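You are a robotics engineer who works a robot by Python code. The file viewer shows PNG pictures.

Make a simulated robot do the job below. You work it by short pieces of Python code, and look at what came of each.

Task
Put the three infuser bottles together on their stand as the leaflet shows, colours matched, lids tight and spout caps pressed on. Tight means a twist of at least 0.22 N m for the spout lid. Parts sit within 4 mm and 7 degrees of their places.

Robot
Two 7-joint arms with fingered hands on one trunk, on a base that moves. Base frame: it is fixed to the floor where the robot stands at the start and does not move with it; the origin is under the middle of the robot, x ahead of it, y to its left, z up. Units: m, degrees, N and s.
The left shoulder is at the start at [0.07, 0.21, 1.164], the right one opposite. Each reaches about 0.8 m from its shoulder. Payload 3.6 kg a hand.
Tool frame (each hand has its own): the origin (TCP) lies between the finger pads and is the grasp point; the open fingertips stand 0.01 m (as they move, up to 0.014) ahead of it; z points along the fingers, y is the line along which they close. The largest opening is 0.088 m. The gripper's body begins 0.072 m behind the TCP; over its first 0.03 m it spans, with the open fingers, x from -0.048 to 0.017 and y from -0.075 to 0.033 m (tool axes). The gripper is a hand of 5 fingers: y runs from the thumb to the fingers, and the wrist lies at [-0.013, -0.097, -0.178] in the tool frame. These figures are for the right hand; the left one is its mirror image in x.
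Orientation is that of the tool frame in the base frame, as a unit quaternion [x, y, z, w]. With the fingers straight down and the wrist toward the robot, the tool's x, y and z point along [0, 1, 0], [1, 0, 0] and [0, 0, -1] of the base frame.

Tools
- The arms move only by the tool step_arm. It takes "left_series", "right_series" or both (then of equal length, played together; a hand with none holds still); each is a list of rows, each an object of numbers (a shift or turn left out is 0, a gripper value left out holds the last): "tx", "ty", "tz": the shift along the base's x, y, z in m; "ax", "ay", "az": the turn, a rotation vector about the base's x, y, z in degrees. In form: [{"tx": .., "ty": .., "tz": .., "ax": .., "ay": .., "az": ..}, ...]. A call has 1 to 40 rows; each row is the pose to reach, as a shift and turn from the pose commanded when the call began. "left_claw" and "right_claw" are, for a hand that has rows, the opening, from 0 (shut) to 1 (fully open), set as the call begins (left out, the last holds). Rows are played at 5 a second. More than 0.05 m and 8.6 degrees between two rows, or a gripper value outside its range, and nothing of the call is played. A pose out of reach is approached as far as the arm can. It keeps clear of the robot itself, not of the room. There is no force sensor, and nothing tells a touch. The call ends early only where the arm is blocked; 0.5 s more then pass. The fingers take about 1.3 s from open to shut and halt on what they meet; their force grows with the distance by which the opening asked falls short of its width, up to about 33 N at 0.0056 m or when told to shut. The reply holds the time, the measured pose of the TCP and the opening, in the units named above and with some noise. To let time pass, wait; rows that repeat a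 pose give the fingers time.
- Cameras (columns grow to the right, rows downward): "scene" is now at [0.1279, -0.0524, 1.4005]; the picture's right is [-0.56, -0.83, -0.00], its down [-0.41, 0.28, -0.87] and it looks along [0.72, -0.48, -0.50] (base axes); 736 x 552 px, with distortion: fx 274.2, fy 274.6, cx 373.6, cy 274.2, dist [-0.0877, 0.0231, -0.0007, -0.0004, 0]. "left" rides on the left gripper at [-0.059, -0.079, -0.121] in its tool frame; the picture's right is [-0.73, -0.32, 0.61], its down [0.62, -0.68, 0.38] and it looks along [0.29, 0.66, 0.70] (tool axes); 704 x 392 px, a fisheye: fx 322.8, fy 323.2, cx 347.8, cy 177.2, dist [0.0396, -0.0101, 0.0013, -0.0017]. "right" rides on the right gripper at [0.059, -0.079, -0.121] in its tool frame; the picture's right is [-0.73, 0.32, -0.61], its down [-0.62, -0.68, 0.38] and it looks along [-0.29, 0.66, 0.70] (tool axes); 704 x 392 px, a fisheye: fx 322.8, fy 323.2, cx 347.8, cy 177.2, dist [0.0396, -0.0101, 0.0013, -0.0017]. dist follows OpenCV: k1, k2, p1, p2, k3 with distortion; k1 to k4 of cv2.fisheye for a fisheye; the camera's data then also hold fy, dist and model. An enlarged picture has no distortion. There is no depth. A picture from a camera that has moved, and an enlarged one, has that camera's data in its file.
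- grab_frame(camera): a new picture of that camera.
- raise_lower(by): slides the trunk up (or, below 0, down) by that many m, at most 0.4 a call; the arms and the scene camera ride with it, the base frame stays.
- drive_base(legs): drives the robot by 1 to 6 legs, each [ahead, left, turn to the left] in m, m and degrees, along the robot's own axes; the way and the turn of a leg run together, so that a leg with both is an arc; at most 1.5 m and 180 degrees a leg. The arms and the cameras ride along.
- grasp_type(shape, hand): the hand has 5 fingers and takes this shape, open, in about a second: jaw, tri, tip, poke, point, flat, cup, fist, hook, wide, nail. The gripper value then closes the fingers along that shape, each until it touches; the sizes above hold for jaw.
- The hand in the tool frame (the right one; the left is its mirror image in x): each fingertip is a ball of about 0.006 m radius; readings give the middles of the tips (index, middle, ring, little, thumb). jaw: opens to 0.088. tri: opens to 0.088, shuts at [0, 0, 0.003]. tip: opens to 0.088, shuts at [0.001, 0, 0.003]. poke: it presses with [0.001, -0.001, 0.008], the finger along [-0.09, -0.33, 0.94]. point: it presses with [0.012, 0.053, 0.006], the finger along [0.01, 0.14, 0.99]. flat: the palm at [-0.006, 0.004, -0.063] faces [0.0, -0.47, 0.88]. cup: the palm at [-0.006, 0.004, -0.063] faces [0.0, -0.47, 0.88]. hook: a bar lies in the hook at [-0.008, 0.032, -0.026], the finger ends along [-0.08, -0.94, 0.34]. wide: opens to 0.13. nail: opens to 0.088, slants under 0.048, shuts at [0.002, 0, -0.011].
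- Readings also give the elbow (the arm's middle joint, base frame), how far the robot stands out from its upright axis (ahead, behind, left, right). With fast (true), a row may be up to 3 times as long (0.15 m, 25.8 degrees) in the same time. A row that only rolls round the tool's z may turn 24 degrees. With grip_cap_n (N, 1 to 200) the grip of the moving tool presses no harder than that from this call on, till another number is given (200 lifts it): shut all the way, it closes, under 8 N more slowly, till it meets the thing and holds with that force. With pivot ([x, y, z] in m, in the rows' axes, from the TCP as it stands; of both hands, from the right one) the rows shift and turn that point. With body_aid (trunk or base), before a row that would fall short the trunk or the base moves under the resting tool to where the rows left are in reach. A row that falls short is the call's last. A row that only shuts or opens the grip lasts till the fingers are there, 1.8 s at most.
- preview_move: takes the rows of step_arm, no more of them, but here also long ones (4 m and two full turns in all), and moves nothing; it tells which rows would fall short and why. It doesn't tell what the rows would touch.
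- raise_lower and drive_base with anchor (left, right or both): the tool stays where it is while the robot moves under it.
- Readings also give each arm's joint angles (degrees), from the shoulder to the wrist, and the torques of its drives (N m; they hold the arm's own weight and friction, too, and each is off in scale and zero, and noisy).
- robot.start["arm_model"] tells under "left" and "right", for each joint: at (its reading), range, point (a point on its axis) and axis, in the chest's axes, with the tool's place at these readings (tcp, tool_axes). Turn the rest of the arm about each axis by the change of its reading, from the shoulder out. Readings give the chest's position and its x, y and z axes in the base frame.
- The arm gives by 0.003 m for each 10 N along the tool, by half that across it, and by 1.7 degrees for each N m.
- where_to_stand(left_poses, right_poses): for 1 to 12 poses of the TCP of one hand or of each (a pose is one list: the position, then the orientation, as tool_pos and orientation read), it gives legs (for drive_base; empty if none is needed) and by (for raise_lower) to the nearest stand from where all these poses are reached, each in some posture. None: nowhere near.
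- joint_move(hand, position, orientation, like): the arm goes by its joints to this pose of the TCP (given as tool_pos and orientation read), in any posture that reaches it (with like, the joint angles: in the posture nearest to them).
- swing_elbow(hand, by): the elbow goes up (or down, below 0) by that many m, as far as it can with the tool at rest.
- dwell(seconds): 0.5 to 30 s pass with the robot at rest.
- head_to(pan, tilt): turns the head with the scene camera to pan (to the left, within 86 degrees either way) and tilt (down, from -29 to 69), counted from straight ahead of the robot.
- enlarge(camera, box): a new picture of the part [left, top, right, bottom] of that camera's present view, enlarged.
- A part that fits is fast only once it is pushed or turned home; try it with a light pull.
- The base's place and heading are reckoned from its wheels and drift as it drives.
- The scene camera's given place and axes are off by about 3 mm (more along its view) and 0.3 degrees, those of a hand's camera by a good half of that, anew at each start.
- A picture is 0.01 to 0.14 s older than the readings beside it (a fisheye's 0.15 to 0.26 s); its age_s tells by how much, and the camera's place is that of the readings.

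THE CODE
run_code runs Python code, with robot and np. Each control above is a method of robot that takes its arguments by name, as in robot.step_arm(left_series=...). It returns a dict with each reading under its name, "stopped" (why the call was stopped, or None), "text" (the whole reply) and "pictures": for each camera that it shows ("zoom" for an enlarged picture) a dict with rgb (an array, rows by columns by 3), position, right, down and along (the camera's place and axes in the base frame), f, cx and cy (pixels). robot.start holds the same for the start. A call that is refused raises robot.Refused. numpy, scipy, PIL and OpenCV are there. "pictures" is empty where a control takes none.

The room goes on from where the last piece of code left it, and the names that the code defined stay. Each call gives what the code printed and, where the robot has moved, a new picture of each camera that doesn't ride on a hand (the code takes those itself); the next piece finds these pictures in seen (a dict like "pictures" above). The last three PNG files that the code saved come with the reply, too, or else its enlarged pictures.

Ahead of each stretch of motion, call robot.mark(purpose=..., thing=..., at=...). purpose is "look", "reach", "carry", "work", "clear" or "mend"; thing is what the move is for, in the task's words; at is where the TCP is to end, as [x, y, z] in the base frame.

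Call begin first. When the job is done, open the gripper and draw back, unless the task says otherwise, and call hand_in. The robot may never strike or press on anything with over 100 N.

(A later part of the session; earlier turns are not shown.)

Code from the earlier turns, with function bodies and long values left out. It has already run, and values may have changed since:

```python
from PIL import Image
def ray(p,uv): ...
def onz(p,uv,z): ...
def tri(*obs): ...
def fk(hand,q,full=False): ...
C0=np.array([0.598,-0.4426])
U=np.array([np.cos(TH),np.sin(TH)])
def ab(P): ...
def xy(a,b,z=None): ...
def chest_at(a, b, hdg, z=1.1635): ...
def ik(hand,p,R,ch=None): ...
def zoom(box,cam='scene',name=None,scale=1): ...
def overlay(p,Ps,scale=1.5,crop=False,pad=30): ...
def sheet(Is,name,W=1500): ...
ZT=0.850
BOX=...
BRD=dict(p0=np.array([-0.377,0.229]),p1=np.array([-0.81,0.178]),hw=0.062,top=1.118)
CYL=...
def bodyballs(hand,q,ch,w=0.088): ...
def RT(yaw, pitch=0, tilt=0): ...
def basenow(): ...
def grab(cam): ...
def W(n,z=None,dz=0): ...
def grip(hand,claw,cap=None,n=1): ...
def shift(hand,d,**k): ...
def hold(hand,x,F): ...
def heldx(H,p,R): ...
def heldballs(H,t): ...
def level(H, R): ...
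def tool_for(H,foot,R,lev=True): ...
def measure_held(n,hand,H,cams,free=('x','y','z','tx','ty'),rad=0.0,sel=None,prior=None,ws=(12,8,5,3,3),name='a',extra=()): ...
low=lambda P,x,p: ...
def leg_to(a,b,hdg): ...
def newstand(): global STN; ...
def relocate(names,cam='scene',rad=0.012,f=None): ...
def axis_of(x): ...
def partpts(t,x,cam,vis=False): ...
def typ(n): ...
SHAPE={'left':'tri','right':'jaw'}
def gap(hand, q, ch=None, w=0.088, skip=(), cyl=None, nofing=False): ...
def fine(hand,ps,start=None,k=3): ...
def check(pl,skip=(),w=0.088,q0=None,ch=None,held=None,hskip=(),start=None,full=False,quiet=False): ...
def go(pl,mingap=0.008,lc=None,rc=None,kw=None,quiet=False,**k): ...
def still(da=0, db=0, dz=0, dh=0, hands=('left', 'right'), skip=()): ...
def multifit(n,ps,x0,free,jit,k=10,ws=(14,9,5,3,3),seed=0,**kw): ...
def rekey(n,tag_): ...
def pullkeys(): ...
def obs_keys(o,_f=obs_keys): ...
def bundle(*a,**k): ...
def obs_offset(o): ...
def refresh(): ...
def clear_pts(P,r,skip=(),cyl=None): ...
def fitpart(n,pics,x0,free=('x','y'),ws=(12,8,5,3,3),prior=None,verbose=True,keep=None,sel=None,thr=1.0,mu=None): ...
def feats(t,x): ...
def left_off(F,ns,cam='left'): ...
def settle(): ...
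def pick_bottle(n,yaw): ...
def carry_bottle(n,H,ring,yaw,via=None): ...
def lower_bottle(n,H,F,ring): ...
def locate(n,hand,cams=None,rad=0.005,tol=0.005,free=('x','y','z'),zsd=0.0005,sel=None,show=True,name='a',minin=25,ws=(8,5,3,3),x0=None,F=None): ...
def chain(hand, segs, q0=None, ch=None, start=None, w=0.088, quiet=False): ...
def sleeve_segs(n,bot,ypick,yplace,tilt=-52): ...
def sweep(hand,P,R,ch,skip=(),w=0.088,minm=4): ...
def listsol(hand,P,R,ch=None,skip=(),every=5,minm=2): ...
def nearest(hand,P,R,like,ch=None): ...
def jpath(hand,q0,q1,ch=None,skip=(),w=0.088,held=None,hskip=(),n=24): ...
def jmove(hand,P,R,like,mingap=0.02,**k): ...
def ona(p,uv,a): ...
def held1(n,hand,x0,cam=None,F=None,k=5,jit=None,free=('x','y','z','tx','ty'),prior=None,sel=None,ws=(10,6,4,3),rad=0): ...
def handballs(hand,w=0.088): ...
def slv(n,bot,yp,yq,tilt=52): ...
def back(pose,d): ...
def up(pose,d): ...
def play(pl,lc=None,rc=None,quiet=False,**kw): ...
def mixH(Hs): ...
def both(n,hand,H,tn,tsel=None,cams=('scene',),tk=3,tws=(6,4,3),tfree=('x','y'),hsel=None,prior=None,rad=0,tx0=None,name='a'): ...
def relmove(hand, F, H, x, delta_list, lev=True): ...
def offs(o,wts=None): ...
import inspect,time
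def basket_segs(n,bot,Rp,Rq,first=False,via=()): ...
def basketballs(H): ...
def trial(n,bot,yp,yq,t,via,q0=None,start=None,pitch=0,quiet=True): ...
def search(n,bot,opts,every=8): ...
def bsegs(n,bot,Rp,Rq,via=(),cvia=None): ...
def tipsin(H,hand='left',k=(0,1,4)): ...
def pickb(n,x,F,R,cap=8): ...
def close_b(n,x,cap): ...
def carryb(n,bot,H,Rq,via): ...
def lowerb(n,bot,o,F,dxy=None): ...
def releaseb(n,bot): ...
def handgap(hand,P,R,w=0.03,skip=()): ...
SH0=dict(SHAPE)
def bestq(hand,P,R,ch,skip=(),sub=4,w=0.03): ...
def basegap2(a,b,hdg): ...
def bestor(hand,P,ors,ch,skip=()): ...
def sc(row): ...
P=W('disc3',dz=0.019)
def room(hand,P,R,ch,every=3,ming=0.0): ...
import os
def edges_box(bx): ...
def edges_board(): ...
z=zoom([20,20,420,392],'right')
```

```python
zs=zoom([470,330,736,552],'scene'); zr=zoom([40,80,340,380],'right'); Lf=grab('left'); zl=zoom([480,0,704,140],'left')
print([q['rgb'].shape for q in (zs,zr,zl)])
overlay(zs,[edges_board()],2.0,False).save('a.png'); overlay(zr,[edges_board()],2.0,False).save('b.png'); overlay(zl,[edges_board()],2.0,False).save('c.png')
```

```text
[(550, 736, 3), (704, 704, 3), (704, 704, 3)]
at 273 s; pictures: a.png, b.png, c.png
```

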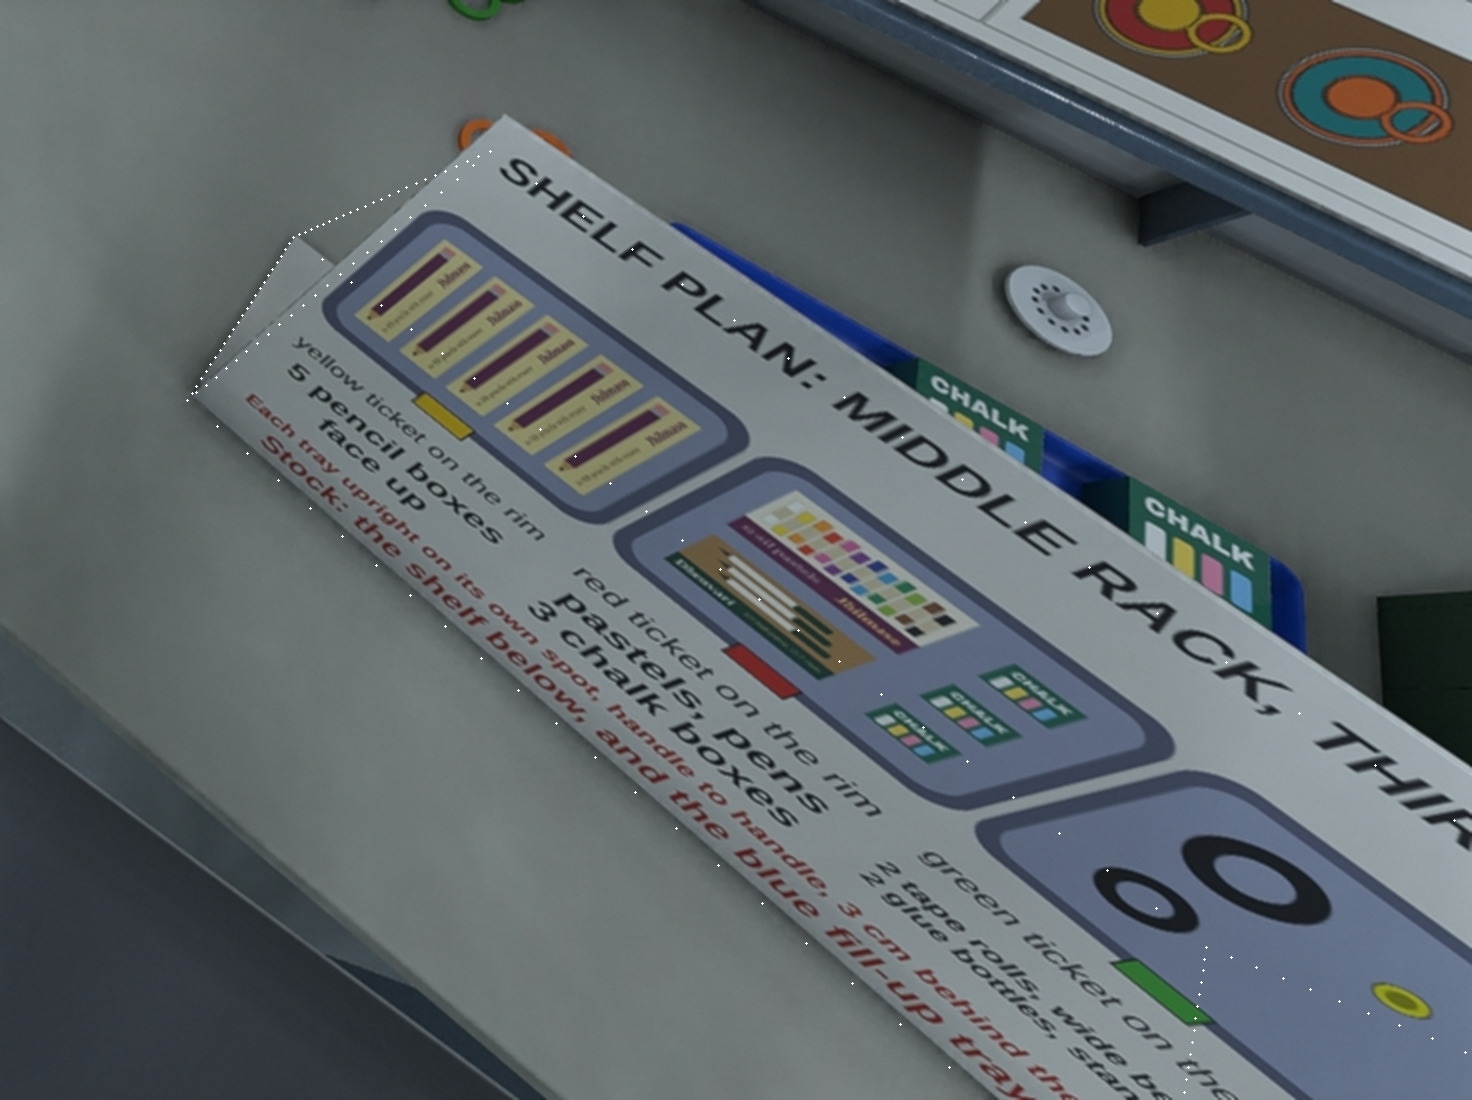

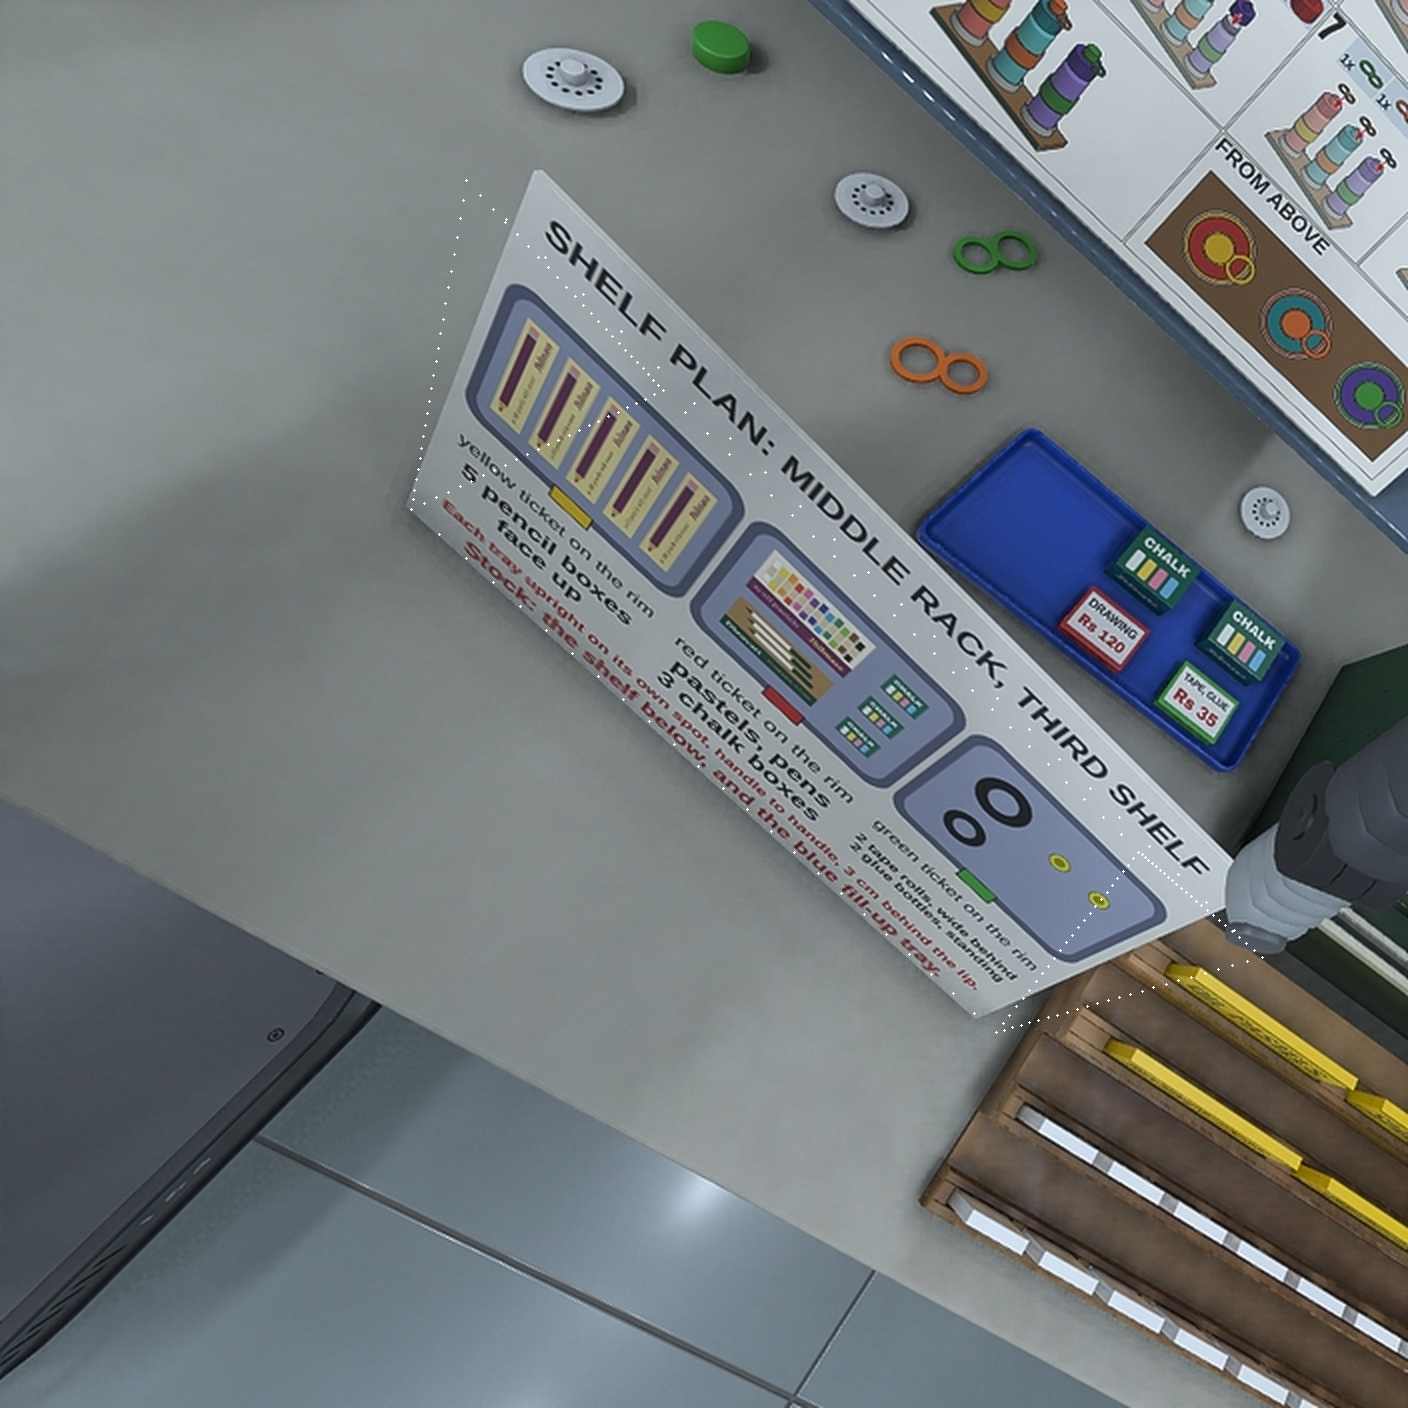

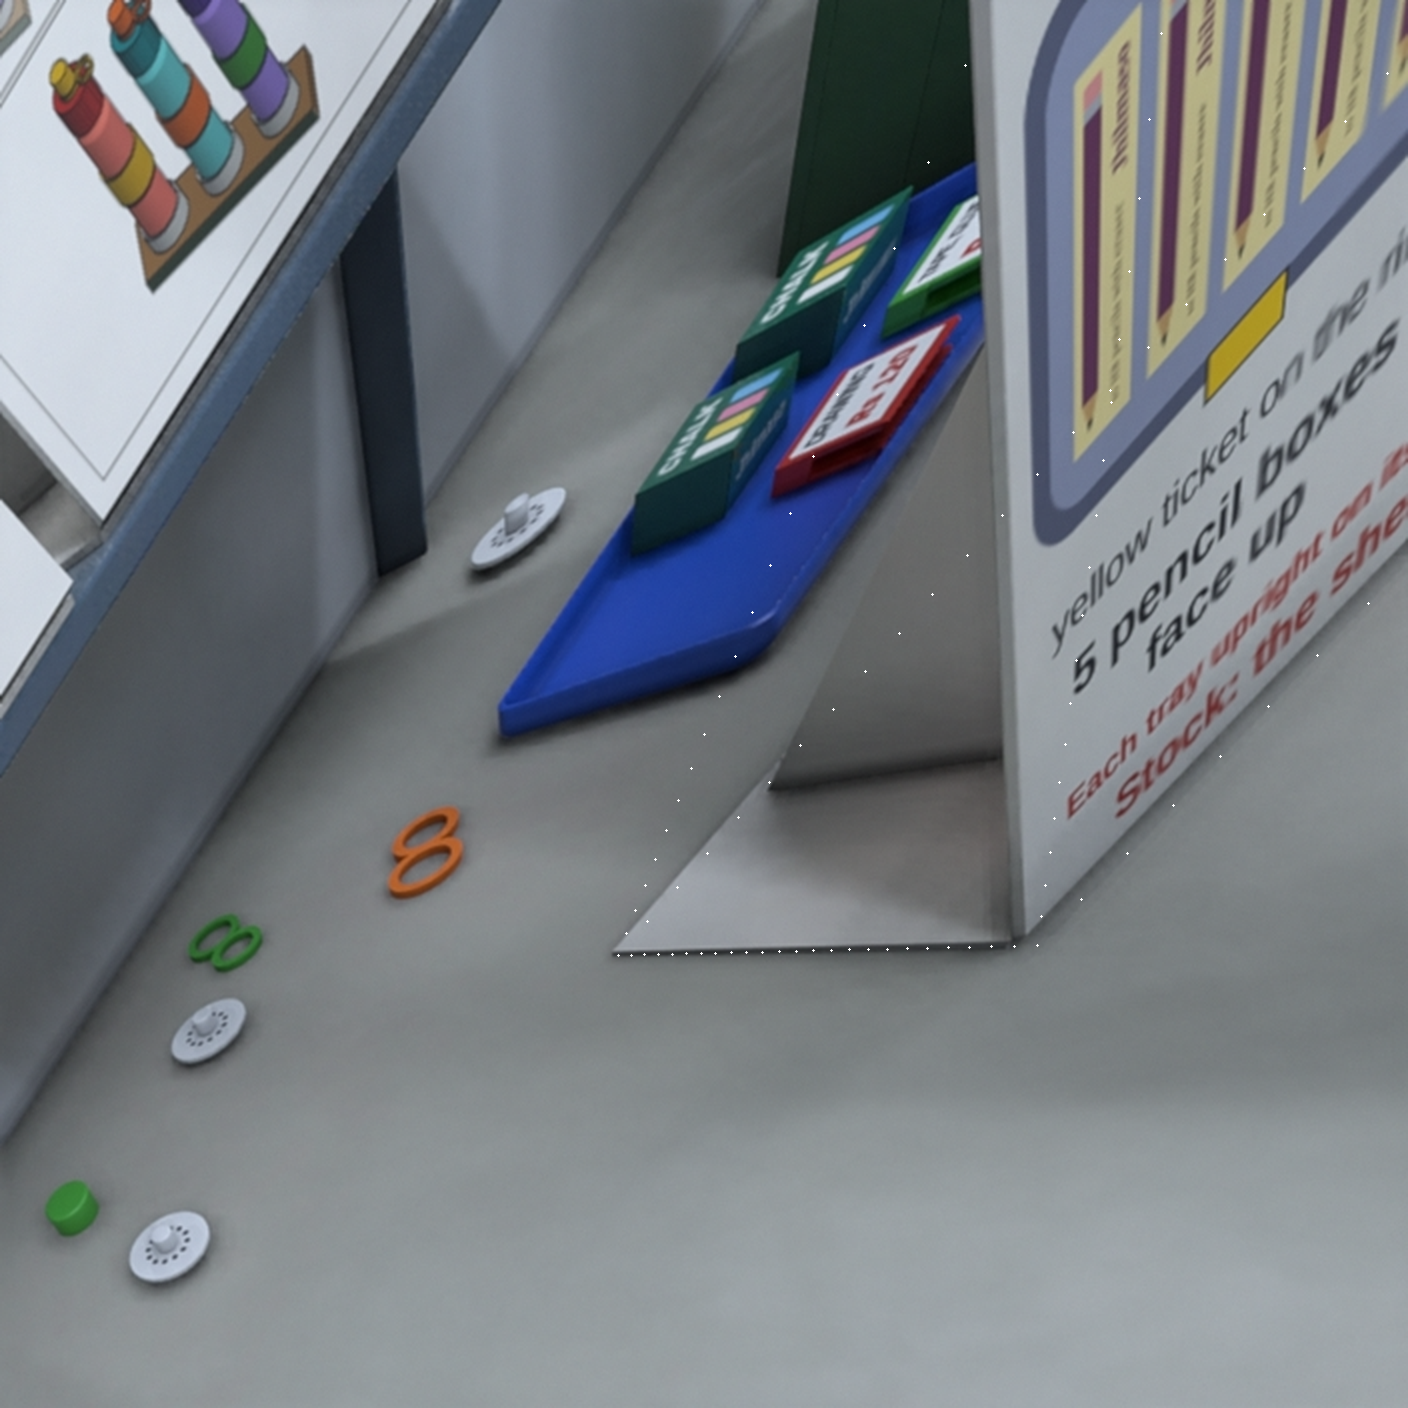

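```python
h=lambda u,v:(np.array([u,v])+.5)/2-.5
X,e=tri((zs,h(504,115)),(zr,h(539,170))); print('apex L',ab(X),e)
X,e=tri((zs,h(195,398)),(zr,h(410,512)),(zl,h(1025,938))); print('foot FL',ab(X),e)
X,e=tri((zs,h(297,237)),(zl,h(612,953))); print('foot BL',ab(X),e)
print('foot FR',ab(onz(zr,h(975,1017),ZT)))
print('strut foot',ab(onz(zl,h(768,790),ZT)),ab(onz(zl,h(1000,758),ZT)))
X,e=tri((zr,h(1030,429)),(zl,h(502,703))); print('tray corner BL',ab(X),e)
X,e=tri((zr,h(918,530)),(zl,h(778,612))); print('tray corner FL',ab(X),e)
X,e=tri((zr,h(1145,528)),(zl,h(637,490)),(zs,h(919,360))); print('chalk top corner',ab(X),e)
X,e=tri((zs,h(1143,243)),(zl,h(426,552))); print('post foot',ab(X),e)
# shelf front edge: planes from two cameras
def plane(p,uv1,uv2):
    n=np.cross(ray(p,uv1),ray(p,uv2)); n/=np.linalg.norm(n); return n,n@p['position']
def online(pls,a):
    A_=np.array([n for n,c in pls]+[np.r_[U,0]]); c_=np.array([c for n,c in pls]+[a+np.r_[U,0]@np.r_[C0,0]]); return ab(np.linalg.lstsq(A_,c_,rcond=None)[0])
print(U,C0)
pl_s=plane(zs,h(770,0),h(1470,345)); pl_r=plane(zr,h(805,0),h(1408,552)); pl_l=plane(zl,h(503,0),h(0,772))
for a in(-0.4,-0.7): print('shelf lower front edge',online([pl_s,pl_l],a),online([pl_r,pl_l],a))
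```

```text
apex L [-0.379   0.2516  1.1121] [0.0009, 0.0009]
foot FL [-0.3714  0.169   0.8525] [0.0013, 0.0032, 0.0022]
foot BL [-0.386   0.2931  0.8495] [0.0009, 0.0009]
foot FR [-0.7862  0.1171  0.8499]
strut foot [-0.4698  0.2783  0.8499] [-0.461   0.2111  0.8499]
tray corner BL [-0.5526  0.4247  0.8703] [0.0025, 0.0025]
tray corner FL [-0.5534  0.3141  0.8694] [0.0011, 0.0011]
chalk top corner [-0.6675  0.4187  0.8828] [0.0035, 0.0038, 0.0004]
post foot [-0.7861  0.6012  0.8503] [0.0007, 0.0007]
[0.8279 0.5608] [ 0.5994 -0.4217]
shelf lower front edge [-0.4     0.3943  1.0983] [-0.4     0.4135  1.0917]
shelf lower front edge [-0.7     0.3996  1.0949] [-0.7     0.417   1.0889]
at 273 s; pictures: none, as the robot has not moved
```

```python
BRD.update(p0=np.array([-0.376,0.253]),p1=np.array([-0.80,0.200]),hw=0.088,hb=0.045,top=1.114)
def _clear0(P,r,skip=(),cyl=None):
    best=(9,None,0)
    def take(d,n):
        nonlocal best
        d=d-r; i=d.argmin()
        if d[i]<best[0]: best=(float(d[i]),n,int(i))
    for n,b in BOX.items():
        if n in skip: continue
        q=np.maximum(np.array(b[0::2])-P,P-np.array(b[1::2])); take(np.linalg.norm(np.maximum(q,0),axis=1)+np.minimum(q.max(1),0),n)
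    for n,c in (cyl or CYL).items():
        if n in skip: continue
        q=np.c_[np.hypot(P[:,0]-c[0],P[:,1]-c[1])-c[2],np.maximum(c[3]-P[:,2],P[:,2]-c[4])]; take(np.linalg.norm(np.maximum(q,0),axis=1)+np.minimum(q.max(1),0),n)
    e=BRD['p1']-BRD['p0'];L=np.linalg.norm(e);e=e/L; d=P[:,:2]-BRD['p0']; s=d@e; t=d@np.array([-e[1],e[0]]); H=BRD['top']-ZT   # t>0: front
    w=np.c_[t,P[:,2]-BRD['top']]; dd=[]
    for hw in(BRD['hw'],-BRD['hb']):
        v=np.array([hw,-H]); k=np.clip(w@v/(v@v),0,1); dd.append(np.linalg.norm(w-np.outer(k,v),axis=1))
    dd=np.minimum(*dd); dd=np.where((w[:,1]<0)&(t<-w[:,1]*BRD['hw']/H)&(t>w[:,1]*BRD['hb']/H),0,dd)
    take(np.hypot(dd,np.maximum(0,np.maximum(-s,s-L))),'board')
    return best
print(clear_pts(np.array([[-0.5,0.10,0.9]]),np.array([0.])),clear_pts(np.array([[-0.5,0.32,0.95]]),np.array([0.])))
BOX['steprack']=(-1.4,-0.80,0.0,0.3,0.85,1.0)
ed=lambda z,b=0.415:np.array([xy(a,b,z) for a in np.linspace(-0.8,0,120)])
z1=zoom([560,285,660,360],'scene'); z2=zoom([170,60,290,180],'right'); z3=zoom([440,10,560,110],'left')
sheet([overlay(q,[ed(1.078),ed(1.098)],1.0,False) for q in(z1,z2,z3)],'a')
```

```text
(0.05012034391631892, 'table', 0) (0.053155134524447575, 'board', 0)
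at 273 s; pictures: a.png
```

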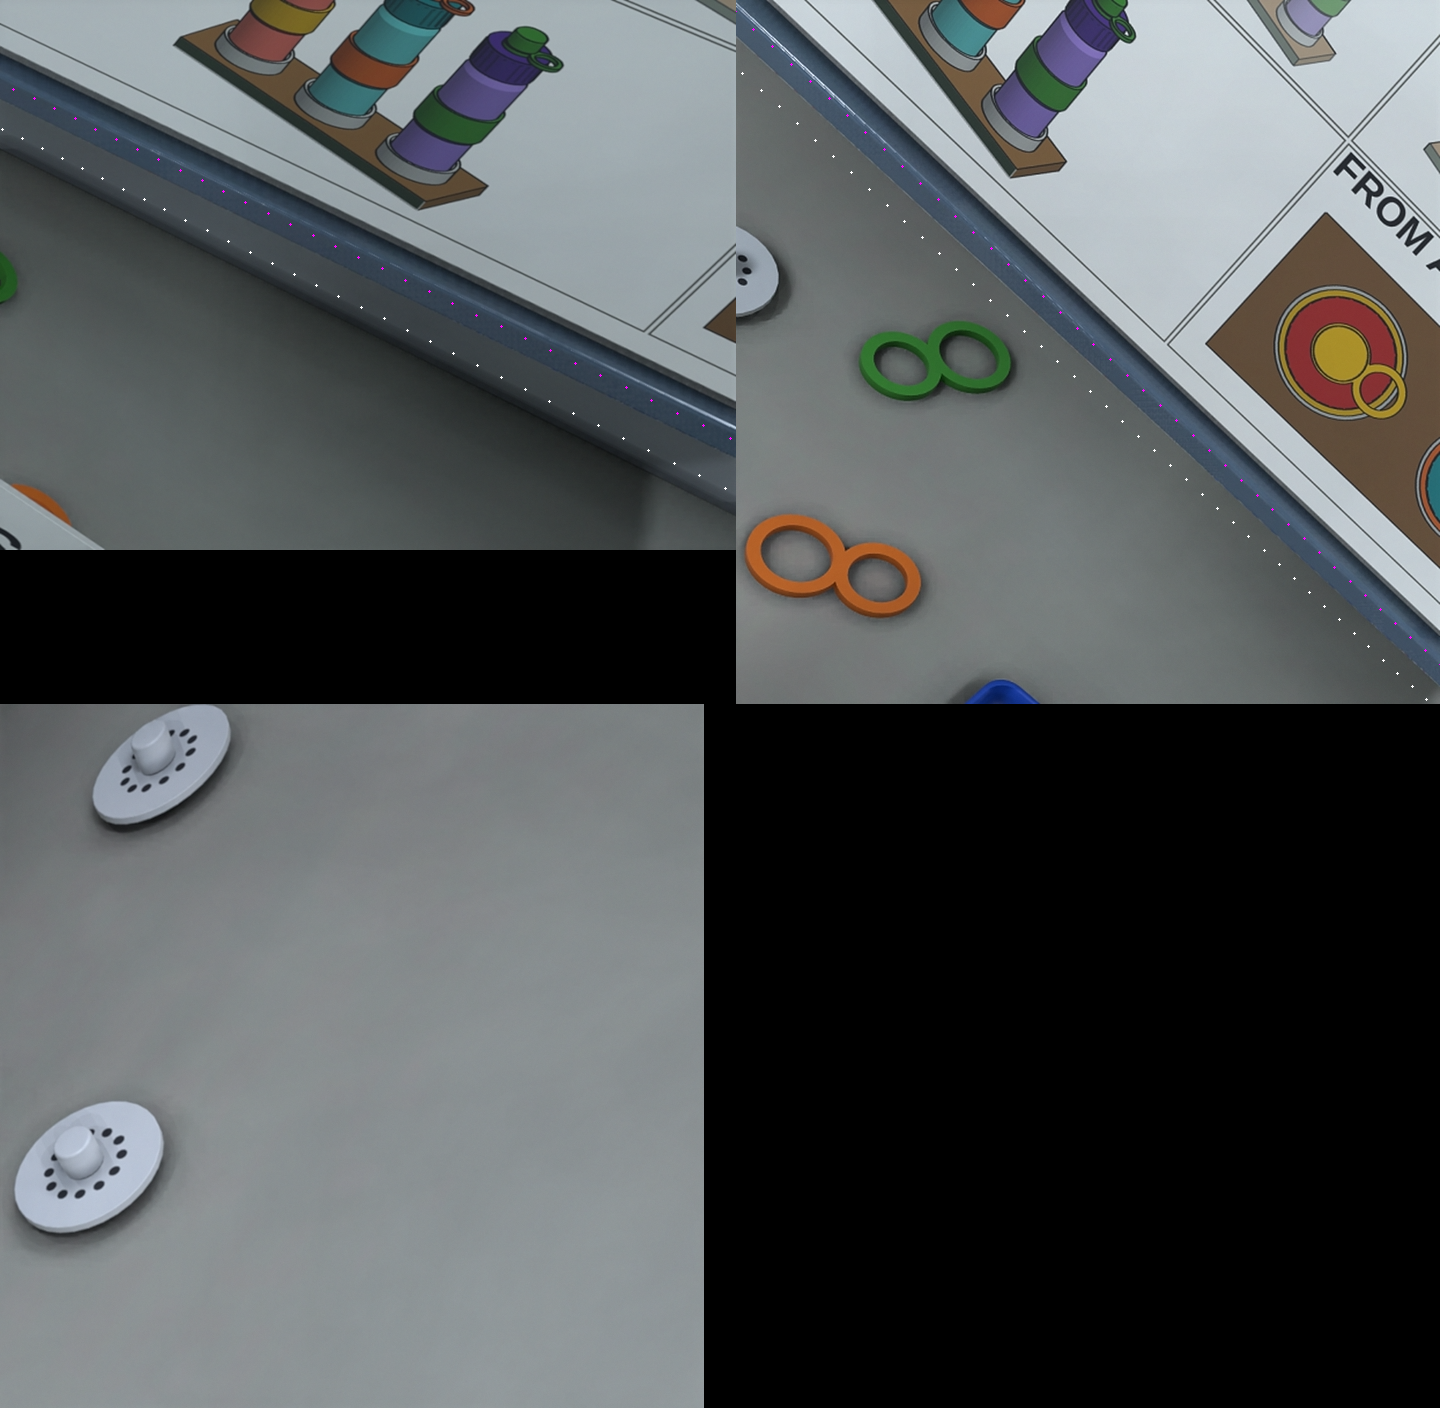

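```python
BOX['shelf']=(-0.80,0.002,0.412,0.63,1.084,1.108)
SHAPE['left']='tip'; t0=time.time(); res=[]
P=W('disc3',dz=0.019)
def window(hand,P,R,ch,ming=0.012):
    sol,d=ik(hand,P,R,ch)
    if len(sol)==0: return 0,0,None,d
    sol=sol[(sol[:,7]>6)&(sol[:,5]<0)&(sol[:,0]<90)&(sol[:,1]<50)&(sol[:,1]>-23)]; G=[]
    for s in sol:
        X,N=bodyballs(hand,s[:7],ch,0.03); N=np.array(N); k=(N=='fore')|(N=='upper'); G.append(clear_pts(ab(X[k,:3]),X[k,3])[0])
    G=np.array(G)
    if not len(G) or G.max()<ming: return 0,(G.max() if len(G) else 0),None,d
    ok=sol[G>=ming]; E=ok[:,8:]; wd=np.linalg.norm(E[:,None]-E[None],axis=2).max(); c=ok[np.linalg.norm(E-E.mean(0),axis=1).argmin()]
    return wd,G.max(),c,d
for a in(-0.38,-0.34,-0.30):
  for b in(-0.03,0.0,0.03):
    for hdg in(-55,-45,-35):
      if basegap2(a,b,hdg)<0.025: continue
      for z in(1.17,1.22):
        ch=chest_at(a,b,hdg,z)
        for y,t in((-30,35),(-15,35),(0,35),(-15,42)):
            wd,g,c,d=window('left',P,RT(y,0,t),ch)
            if c is not None: res.append((wd,g,(a,b,hdg,z,y,t),np.round(c[:8]).astype(int).tolist(),np.round(ab(c[8:]),2),round(d,3),round(basegap2(a,b,hdg),3)))
res.sort(key=lambda r:-r[0])
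for r in res[:25]: print('win %.0f g%.0f'%(r[0]*1000,r[1]*1000),*r[2:])
SHAPE.update(SH0); print(time.time()-t0)
```

```text
win 119 g49 (-0.3, -0.03, -55, 1.17, -15, 42) [33, 24, -28, 84, 14, -54, 82, 27] [-0.31  0.38  0.95] 0.484 0.026
win 115 g44 (-0.34, 0.03, -35, 1.17, -15, 42) [38, 6, -44, 81, 9, -55, 82, 26] [-0.31  0.38  0.94] 0.493 0.059
win 115 g43 (-0.34, 0.0, -45, 1.17, -15, 42) [35, 19, -37, 87, 12, -56, 84, 25] [-0.31  0.39  0.94] 0.473 0.057
win 111 g34 (-0.34, -0.03, -55, 1.17, -15, 42) [28, 31, -27, 93, 16, -55, 85, 26] [-0.31  0.39  0.94] 0.455 0.063
win 108 g39 (-0.3, 0.03, -45, 1.17, -15, 42) [35, 9, -34, 82, 5, -57, 82, 24] [-0.31  0.39  0.93] 0.489 0.031
win 108 g48 (-0.34, -0.03, -45, 1.17, -15, 42) [39, 21, -39, 82, 17, -52, 83, 29] [-0.31  0.38  0.96] 0.49 0.055
win 107 g35 (-0.34, 0.03, -35, 1.17, -30, 35) [41, 5, -40, 76, 24, -56, 56, 25] [-0.32  0.39  0.95] 0.508 0.059
win 107 g49 (-0.34, 0.0, -35, 1.17, -15, 42) [42, 8, -45, 75, 14, -52, 81, 29] [-0.31  0.37  0.96] 0.509 0.059
win 105 g35 (-0.3, 0.0, -55, 1.17, -15, 35) [33, 19, -27, 87, 8, -65, 79, 16] [-0.33  0.39  0.94] 0.473 0.041
win 104 g35 (-0.34, 0.0, -45, 1.17, -15, 35) [39, 18, -40, 86, 12, -63, 83, 18] [-0.33  0.4   0.95] 0.477 0.057
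win 104 g34 (-0.34, 0.03, -35, 1.17, -15, 35) [41, 5, -46, 79, 9, -62, 81, 19] [-0.33  0.39  0.95] 0.498 0.059
win 102 g35 (-0.3, 0.03, -45, 1.17, -30, 35) [37, 7, -28, 78, 18, -59, 55, 22] [-0.33  0.39  0.94] 0.502 0.031
win 101 g35 (-0.3, 0.0, -55, 1.17, -30, 35) [33, 21, -23, 84, 24, -59, 58, 22] [-0.33  0.4   0.94] 0.483 0.041
win 100 g31 (-0.38, -0.03, -45, 1.17, -15, 42) [35, 29, -40, 91, 19, -53, 86, 28] [-0.31  0.39  0.96] 0.461 0.034
win 99 g35 (-0.3, -0.03, -55, 1.17, -15, 35) [37, 24, -32, 82, 14, -61, 81, 20] [-0.33  0.39  0.96] 0.488 0.026
win 99 g35 (-0.34, 0.0, -45, 1.17, -30, 35) [38, 18, -34, 82, 28, -57, 58, 24] [-0.32  0.4   0.95] 0.489 0.057
win 97 g39 (-0.3, 0.0, -55, 1.17, -15, 42) [31, 23, -28, 89, 10, -57, 85, 24] [-0.31  0.4   0.94] 0.468 0.041
win 97 g49 (-0.34, -0.03, -35, 1.17, -15, 42) [49, 11, -53, 69, 21, -46, 84, 34] [-0.31  0.37  0.98] 0.526 0.059
win 97 g35 (-0.3, 0.03, -45, 1.17, -15, 35) [37, 6, -34, 80, 3, -64, 78, 17] [-0.33  0.39  0.94] 0.494 0.031
win 96 g35 (-0.34, 0.03, -45, 1.17, -30, 35) [33, 14, -29, 88, 21, -61, 57, 20] [-0.33  0.4   0.93] 0.471 0.059
win 96 g34 (-0.34, 0.0, -35, 1.17, -15, 35) [46, 7, -48, 74, 13, -58, 80, 23] [-0.33  0.38  0.97] 0.514 0.059
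win 95 g35 (-0.3, 0.0, -55, 1.17, 0, 35) [37, 20, -36, 87, -1, -74, 101, 7] [-0.34  0.4   0.95] 0.475 0.041
win 94 g35 (-0.3, -0.03, -55, 1.17, -30, 35) [37, 24, -25, 78, 30, -55, 56, 26] [-0.33  0.39  0.96] 0.501 0.026
win 94 g34 (-0.34, 0.0, -45, 1.17, 0, 35) [41, 17, -47, 86, 2, -73, 102, 8] [-0.34  0.4   0.96] 0.478 0.057
win 91 g30 (-0.34, -0.03, -55, 1.17, -15, 35) [32, 31, -31, 92, 16, -62, 83, 19] [-0.33  0.4   0.95] 0.458 0.063
15.726064443588257
at 273 s; pictures: none, as the robot has not moved
```

```python
SHAPE['left']='tip'; t0=time.time()
a0,b0,h0=basenow(); print(a0,b0,h0)
def arc(s0,s1,n=9):
    # base poses along one leg
    th=np.radians(s1[2]-s0[2]); da,db=s1[0]-s0[0],s1[1]-s0[1]; t_=np.radians(s0[2])+th/2; k=1/np.sinc(th/2/np.pi); f=k*(da*np.sin(t_)+db*np.cos(t_)); l=k*(da*np.cos(t_)-db*np.sin(t_)); out=[]
    for u in np.linspace(0,1,n):
        tm=np.radians(s0[2])+u*th/2; kk=u*np.sinc(u*th/2/np.pi)
        out.append((s0[0]+kk*(f*np.sin(tm)+l*np.cos(tm)),s0[1]+kk*(f*np.cos(tm)-l*np.sin(tm)),s0[2]+u*np.degrees(th)))
    return out
def ride(hand,q,path,z,w=0.03,held=None):
    ch0=(np.zeros(3),np.eye(3)); X,N=bodyballs(hand,q,ch0,w); N=list(N)
    if held is not None:
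        p,R=fk(hand,q); X=np.vstack([X,np.c_[held[:,:3]@R.T+p,held[:,3]]]); N+=['held']*len(held)
    Ps=[]
    for s in path:
        cp,cR=chest_at(*s,z); Ps.append(ab(X[:,:3]@cR.T+cp))
    g,n,i=clear_pts(np.vstack(Ps),np.tile(X[:,3],len(path))); return g,n,N[i%len(N)],i//len(N)
res=[]
for S1_ in((-0.34,-0.02,-38),(-0.34,-0.03,-48),(-0.36,-0.02,-30)):
  path=arc((a0,b0,h0),S1_,11); print(S1_,'base gap',round(min(basegap2(*s) for s in path),3))
  for z in(1.18,1.24):
    ch=chest_at(*S1_,z)
    for a in(-0.58,-0.66):
      for b in(0.40,0.44,0.48):
        for zz in(0.92,0.95):
          for y,t in((-35,42),(-20,42),(-30,52)):
            sol,d=ik('left',xy(a,b,zz),RT(y,0,t),ch)
            if len(sol)==0: continue
            for s in sol[(sol[:,7]>8)&(sol[:,5]<0)&(sol[:,0]<90)&(sol[:,1]<50)][::2]:
                g=ride('left',s[:7],path,z); res.append((g[0],g[1:],S1_,z,(a,b,zz,y,t),np.round(s[:8]).astype(int).tolist(),np.round(ab(s[8:]),2)))
res.sort(key=lambda r:-r[0])
for r in res[:20]: print('%.0f'%(r[0]*1000),*r[1:])
SHAPE.update(SH0); print(time.time()-t0)
```

```text
-0.2688 -0.2299 5.19
(-0.34, -0.02, -38) base gap 0.041
(-0.34, -0.03, -48) base gap 0.036
(-0.36, -0.02, -30) base gap 0.041
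20 ('tray', 'fold', 10) (-0.36, -0.02, -30) 1.24 (-0.58, 0.4, 0.92, -30, 52) [9, 24, -28, 112, 39, -47, 51, 32] [-0.15  0.26  0.96]
20 ('tray', 'fold', 10) (-0.36, -0.02, -30) 1.24 (-0.58, 0.4, 0.92, -30, 52) [6, 20, -24, 112, 39, -50, 45, 31] [-0.16  0.24  0.95]
20 ('tray', 'fold', 10) (-0.36, -0.02, -30) 1.24 (-0.58, 0.4, 0.92, -30, 52) [4, 15, -20, 112, 39, -54, 40, 27] [-0.17  0.22  0.94]
20 ('tray', 'fold', 10) (-0.34, -0.02, -38) 1.24 (-0.58, 0.4, 0.92, -30, 52) [0, 19, -15, 116, 37, -51, 46, 28] [-0.16  0.24  0.95]
20 ('tray', 'fold', 10) (-0.36, -0.02, -30) 1.24 (-0.58, 0.4, 0.92, -30, 52) [3, 10, -16, 112, 39, -57, 36, 24] [-0.19  0.21  0.94]
20 ('tray', 'fold', 10) (-0.34, -0.02, -38) 1.24 (-0.58, 0.4, 0.92, -30, 52) [-1, 14, -12, 116, 37, -54, 41, 27] [-0.18  0.22  0.94]
20 ('tray', 'fold', 10) (-0.34, -0.02, -38) 1.24 (-0.58, 0.4, 0.92, -30, 52) [-2, 9, -8, 116, 37, -57, 36, 24] [-0.19  0.21  0.94]
20 ('tray', 'fold', 10) (-0.34, -0.02, -38) 1.24 (-0.66, 0.4, 0.92, -30, 52) [16, 19, -32, 104, 28, -46, 62, 35] [-0.21  0.3   0.96]
19 ('tray', 'fold', 10) (-0.34, -0.02, -38) 1.24 (-0.66, 0.4, 0.92, -30, 52) [13, 15, -27, 104, 29, -48, 56, 33] [-0.22  0.28  0.95]
19 ('board', 'fore', 10) (-0.36, -0.02, -30) 1.24 (-0.58, 0.4, 0.92, -30, 52) [2, 6, -12, 112, 38, -60, 31, 21] [-0.21  0.19  0.94]
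18 ('green sleeve', 'upper', 7) (-0.34, -0.02, -38) 1.24 (-0.58, 0.4, 0.92, -30, 52) [2, 24, -19, 116, 36, -48, 51, 28] [-0.15  0.26  0.96]
18 ('board', 'fore', 10) (-0.34, -0.02, -38) 1.24 (-0.58, 0.4, 0.92, -30, 52) [-3, 4, -5, 116, 36, -61, 31, 20] [-0.21  0.19  0.93]
16 ('shelf', 'cam', 10) (-0.36, -0.02, -30) 1.24 (-0.58, 0.44, 0.92, -30, 52) [7, 2, -6, 105, 41, -63, 24, 18] [-0.23  0.21  0.94]
16 ('shelf', 'cam', 10) (-0.36, -0.02, -30) 1.24 (-0.58, 0.44, 0.92, -30, 52) [7, 7, -10, 105, 43, -60, 28, 21] [-0.22  0.22  0.94]
16 ('shelf', 'cam', 10) (-0.36, -0.02, -30) 1.24 (-0.58, 0.44, 0.92, -30, 52) [8, 12, -14, 105, 44, -57, 32, 24] [-0.2   0.23  0.95]
16 ('shelf', 'cam', 10) (-0.36, -0.02, -30) 1.24 (-0.58, 0.44, 0.92, -30, 52) [10, 16, -18, 105, 45, -53, 36, 28] [-0.18  0.25  0.95]
16 ('shelf', 'cam', 10) (-0.34, -0.02, -38) 1.24 (-0.66, 0.44, 0.92, -30, 52) [14, 8, -16, 98, 35, -52, 41, 29] [-0.25  0.27  0.95]
16 ('shelf', 'cam', 10) (-0.36, -0.02, -30) 1.24 (-0.58, 0.44, 0.92, -30, 52) [11, 20, -22, 105, 46, -50, 41, 31] [-0.17  0.27  0.96]
16 ('shelf', 'cam', 10) (-0.34, -0.02, -38) 1.24 (-0.66, 0.44, 0.92, -30, 52) [16, 12, -21, 98, 35, -49, 45, 32] [-0.24  0.28  0.96]
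16 ('shelf', 'cam', 10) (-0.36, -0.02, -30) 1.24 (-0.66, 0.44, 0.92, -30, 52) [19, 7, -24, 94, 37, -51, 39, 30] [-0.25  0.26  0.96]
24.15886163711548
at 273 s; pictures: none, as the robot has not moved
```

```python
SHAPE['left']='tip'; t0=time.time(); res=[]
BOX['tray']=(-0.84,-0.55,0.305,0.43,0.852,0.872); BOX['chalk2']=(-0.83,-0.66,0.32,0.425,0.852,0.887)
for S1_ in((-0.34,-0.02,-38),(-0.35,-0.03,-33)):
  path=arc((a0,b0,h0),S1_,9)
  for z in(1.2,1.26):
    ch=chest_at(*S1_,z)
    for a in(-0.44,-0.5,-0.56):
      for b in(0.40,0.43,0.46):
        for zz in(0.91,0.93):
          for y,t in((-50,40),(-35,40),(-20,40),(-35,48)):
            sol,d=ik('left',xy(a,b,zz),RT(y,0,t),ch)
            if len(sol)==0: continue
            for s in sol[(sol[:,7]>8)&(sol[:,5]<0)&(sol[:,0]<90)&(sol[:,1]<50)][::2]:
                g=ride('left',s[:7],path,z); res.append((g[0],g[1:],S1_,z,(a,b,zz,y,t),np.round(s[:8]).astype(int).tolist(),np.round(ab(s[8:]),2)))
res.sort(key=lambda r:-r[0]); seen_=set()
for r in res:
    if (r[2],r[3],r[4]) in seen_: continue
    seen_.add((r[2],r[3],r[4])); print('%.0f'%(r[0]*1000),*r[1:])
    if len(seen_)>24: break
SHAPE.update(SH0); print(time.time()-t0)
```

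```text
25 ('board', 'cam', 6) (-0.35, -0.03, -33) 1.26 (-0.5, 0.4, 0.91, -20, 40) [-7, 25, -17, 123, 22, -55, 56, 21] [-0.1   0.2   0.98]
23 ('green sleeve', 'fold', 0) (-0.34, -0.02, -38) 1.26 (-0.5, 0.4, 0.91, -20, 40) [-15, -2, 3, 127, 22, -65, 27, 16] [-0.19  0.12  0.96]
19 ('shelf', 'wrist', 8) (-0.34, -0.02, -38) 1.26 (-0.5, 0.4, 0.93, -20, 40) [-13, -7, 6, 130, 20, -71, 23, 10] [-0.22  0.11  0.96]
19 ('shelf', 'wrist', 8) (-0.35, -0.03, -33) 1.26 (-0.5, 0.4, 0.93, -20, 40) [-9, -6, 2, 126, 21, -71, 23, 10] [-0.22  0.11  0.95]
19 ('shelf', 'wrist', 8) (-0.34, -0.02, -38) 1.26 (-0.56, 0.4, 0.93, -20, 40) [0, 22, -22, 123, 13, -61, 65, 20] [-0.15  0.25  0.97]
19 ('shelf', 'wrist', 8) (-0.34, -0.02, -38) 1.26 (-0.56, 0.4, 0.91, -35, 48) [-4, 1, 1, 113, 40, -65, 17, 16] [-0.22  0.17  0.95]
19 ('shelf', 'wrist', 8) (-0.35, -0.03, -33) 1.26 (-0.56, 0.4, 0.91, -35, 48) [0, 4, -5, 109, 42, -64, 18, 17] [-0.21  0.18  0.95]
17 ('board', 'cam', 5) (-0.34, -0.02, -38) 1.26 (-0.56, 0.4, 0.91, -20, 40) [-1, 22, -23, 120, 12, -57, 65, 24] [-0.15  0.24  0.97]
13 ('green sleeve', 'fold', 1) (-0.35, -0.03, -33) 1.26 (-0.44, 0.4, 0.91, -20, 40) [-16, -5, 12, 128, 32, -71, 14, 10] [-0.2   0.09  0.96]
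13 ('green sleeve', 'fold', 1) (-0.35, -0.03, -33) 1.26 (-0.44, 0.4, 0.93, -20, 40) [-15, 0, 10, 131, 32, -72, 21, 9] [-0.18  0.1   0.96]
13 ('stand', 'upper', 5) (-0.35, -0.03, -33) 1.2 (-0.56, 0.4, 0.91, -35, 48) [9, 26, -21, 117, 45, -57, 45, 24] [-0.14  0.27  0.93]
12 ('board', 'cam', 5) (-0.35, -0.03, -33) 1.26 (-0.56, 0.4, 0.93, -20, 40) [6, 24, -29, 119, 16, -59, 67, 22] [-0.15  0.25  0.98]
11 ('stand', 'upper', 5) (-0.35, -0.03, -33) 1.2 (-0.56, 0.4, 0.93, -20, 40) [10, 20, -24, 126, 18, -72, 64, 9] [-0.17  0.26  0.92]
10 ('board', 'cam', 5) (-0.35, -0.03, -33) 1.2 (-0.56, 0.4, 0.91, -20, 40) [10, 25, -28, 124, 18, -67, 68, 14] [-0.15  0.27  0.92]
10 ('board', 'cam', 5) (-0.35, -0.03, -33) 1.26 (-0.56, 0.4, 0.91, -20, 40) [5, 24, -29, 116, 15, -56, 66, 25] [-0.14  0.25  0.98]
9 ('stand', 'upper', 6) (-0.35, -0.03, -33) 1.2 (-0.5, 0.4, 0.91, -20, 40) [-1, 29, -17, 131, 24, -65, 62, 13] [-0.1   0.24  0.93]
9 ('stand', 'upper', 6) (-0.34, -0.02, -38) 1.2 (-0.56, 0.4, 0.91, -35, 48) [2, 21, -12, 121, 42, -61, 43, 20] [-0.16  0.26  0.91]
8 ('shelf', 'wrist', 8) (-0.34, -0.02, -38) 1.26 (-0.56, 0.43, 0.91, -20, 40) [-3, 3, -6, 116, 17, -62, 39, 19] [-0.21  0.18  0.95]
8 ('shelf', 'wrist', 8) (-0.35, -0.03, -33) 1.26 (-0.56, 0.43, 0.91, -20, 40) [1, 6, -12, 112, 19, -61, 40, 20] [-0.21  0.19  0.96]
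8 ('shelf', 'wrist', 8) (-0.35, -0.03, -33) 1.2 (-0.56, 0.43, 0.91, -20, 40) [9, 16, -19, 120, 21, -69, 55, 12] [-0.18  0.25  0.91]
8 ('stand', 'upper', 6) (-0.35, -0.03, -33) 1.2 (-0.5, 0.4, 0.93, -20, 40) [-1, 21, -12, 134, 25, -73, 55, 8] [-0.13  0.22  0.91]
7 ('stand', 'upper', 6) (-0.34, -0.02, -38) 1.2 (-0.5, 0.4, 0.91, -20, 40) [-7, 28, -12, 135, 21, -66, 63, 9] [-0.1   0.24  0.92]
7 ('stand', 'upper', 5) (-0.34, -0.02, -38) 1.2 (-0.56, 0.43, 0.91, -20, 40) [5, 19, -16, 124, 19, -69, 59, 12] [-0.18  0.26  0.91]
7 ('green sleeve', 'fold', 1) (-0.34, -0.02, -38) 1.26 (-0.44, 0.4, 0.91, -20, 40) [-18, -12, 19, 131, 31, -73, 9, 8] [-0.22  0.08  0.96]
7 ('green sleeve', 'fold', 1) (-0.34, -0.02, -38) 1.26 (-0.44, 0.4, 0.93, -20, 40) [-19, -5, 15, 134, 31, -72, 18, 9] [-0.18  0.1   0.96]
19.64494490623474
at 273 s; pictures: none, as the robot has not moved
```

```python
SHAPE['left']='tip'; t0=time.time(); res=[]
for S1_ in((-0.34,-0.02,-38),(-0.35,-0.04,-42)):
  path=arc((a0,b0,h0),S1_,9)
  for z in(1.34,1.40):
    ch=chest_at(*S1_,z)
    for a in(-0.42,-0.47,-0.52):
      for b in(0.37,0.39,0.41):
        for zz in(0.905,0.925):
          for y,t in((-35,40),(-20,40),(-5,40),(-20,30)):
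            sol,d=ik('left',xy(a,b,zz),RT(y,0,t),ch)
            if len(sol)==0: continue
            for s in sol[(sol[:,7]>8)&(sol[:,5]<0)&(sol[:,0]<90)&(sol[:,1]<60)][::2]:
                g=ride('left',s[:7],path,z); res.append((g[0],g[1:],S1_,z,(a,b,zz,y,t),np.round(s[:8]).astype(int).tolist(),np.round(ab(s[8:]),2)))
res.sort(key=lambda r:-r[0]); seen_=set()
for r in res:
    if (r[2],r[3],r[4]) in seen_: continue
    seen_.add((r[2],r[3],r[4])); print('%.0f'%(r[0]*1000),*r[1:])
    if len(seen_)>20: break
SHAPE.update(SH0); print(time.time()-t0)
```

```text
25 ('shelf', 'wrist', 8) (-0.34, -0.02, -38) 1.4 (-0.47, 0.37, 0.905, -35, 40) [-14, -14, 22, 100, 44, -62, -24, 9] [-0.24  0.09  1.1 ]
25 ('shelf', 'wrist', 8) (-0.34, -0.02, -38) 1.34 (-0.47, 0.37, 0.905, -35, 40) [-16, -14, 19, 113, 40, -69, -13, 9] [-0.23  0.08  1.04]
24 ('board', 'cam', 7) (-0.34, -0.02, -38) 1.4 (-0.47, 0.39, 0.925, -20, 40) [-15, 34, -25, 107, 8, -27, 73, 37] [-0.06  0.23  1.14]
24 ('board', 'cam', 7) (-0.34, -0.02, -38) 1.34 (-0.47, 0.39, 0.925, -20, 40) [-21, 22, -9, 119, 22, -42, 48, 25] [-0.08  0.17  1.06]
22 ('board', 'cam', 8) (-0.34, -0.02, -38) 1.4 (-0.42, 0.39, 0.925, -5, 40) [-25, 35, -23, 112, -20, -32, 105, 32] [-0.03  0.2   1.15]
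22 ('board', 'cam', 8) (-0.34, -0.02, -38) 1.34 (-0.42, 0.39, 0.925, -5, 40) [-31, 22, -7, 125, 1, -39, 71, 19] [-0.05  0.14  1.08]
22 ('board', 'cam', 8) (-0.34, -0.02, -38) 1.4 (-0.42, 0.37, 0.925, -20, 40) [-26, 37, -19, 111, 9, -22, 71, 33] [-0.02  0.2   1.16]
22 ('board', 'cam', 8) (-0.34, -0.02, -38) 1.34 (-0.42, 0.37, 0.925, -20, 40) [-32, 23, -3, 124, 28, -37, 42, 20] [-0.04  0.14  1.08]
22 ('green sleeve', 'fold', 1) (-0.34, -0.02, -38) 1.4 (-0.47, 0.41, 0.925, -5, 40) [-22, -5, 4, 107, 15, -35, 32, 18] [-0.18  0.08  1.1 ]
22 ('green sleeve', 'fold', 1) (-0.34, -0.02, -38) 1.4 (-0.47, 0.41, 0.905, -5, 40) [-21, -2, 2, 103, 14, -31, 35, 21] [-0.17  0.09  1.1 ]
21 ('green sleeve', 'fold', 1) (-0.34, -0.02, -38) 1.34 (-0.47, 0.41, 0.905, -5, 40) [-23, -2, 2, 116, 11, -42, 39, 21] [-0.17  0.09  1.05]
21 ('green sleeve', 'fold', 1) (-0.34, -0.02, -38) 1.34 (-0.47, 0.41, 0.925, -5, 40) [-23, -2, 2, 120, 10, -46, 40, 21] [-0.17  0.09  1.05]
21 ('board', 'cam', 7) (-0.34, -0.02, -38) 1.4 (-0.47, 0.39, 0.905, -20, 40) [-14, 33, -27, 102, 6, -23, 74, 42] [-0.07  0.23  1.14]
21 ('board', 'cam', 7) (-0.34, -0.02, -38) 1.34 (-0.47, 0.39, 0.905, -20, 40) [-20, 26, -14, 115, 19, -36, 55, 29] [-0.07  0.19  1.07]
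20 ('green sleeve', 'fold', 1) (-0.34, -0.02, -38) 1.4 (-0.42, 0.39, 0.905, -20, 30) [-23, -11, 17, 109, 30, -49, -6, 12] [-0.2   0.06  1.11]
20 ('green sleeve', 'fold', 1) (-0.34, -0.02, -38) 1.4 (-0.42, 0.39, 0.925, -20, 30) [-22, -14, 19, 114, 28, -54, -6, 9] [-0.21  0.05  1.11]
20 ('green sleeve', 'fold', 1) (-0.34, -0.02, -38) 1.34 (-0.42, 0.39, 0.905, -20, 30) [-24, -10, 15, 122, 25, -58, 3, 13] [-0.19  0.06  1.05]
20 ('green sleeve', 'fold', 1) (-0.34, -0.02, -38) 1.34 (-0.42, 0.39, 0.925, -20, 30) [-24, -11, 15, 126, 24, -62, 5, 12] [-0.19  0.06  1.05]
19 ('board', 'cam', 8) (-0.34, -0.02, -38) 1.4 (-0.42, 0.37, 0.905, -20, 40) [-24, 36, -21, 107, 7, -19, 72, 37] [-0.03  0.21  1.16]
19 ('board', 'cam', 8) (-0.34, -0.02, -38) 1.34 (-0.42, 0.37, 0.905, -20, 40) [-32, 23, -4, 120, 28, -34, 40, 24] [-0.05  0.14  1.08]
19 ('board', 'cam', 6) (-0.34, -0.02, -38) 1.4 (-0.52, 0.41, 0.905, -20, 30) [1, 31, -39, 99, -1, -39, 81, 42] [-0.12  0.28  1.13]
40.11470437049866
at 273 s; pictures: none, as the robot has not moved
```

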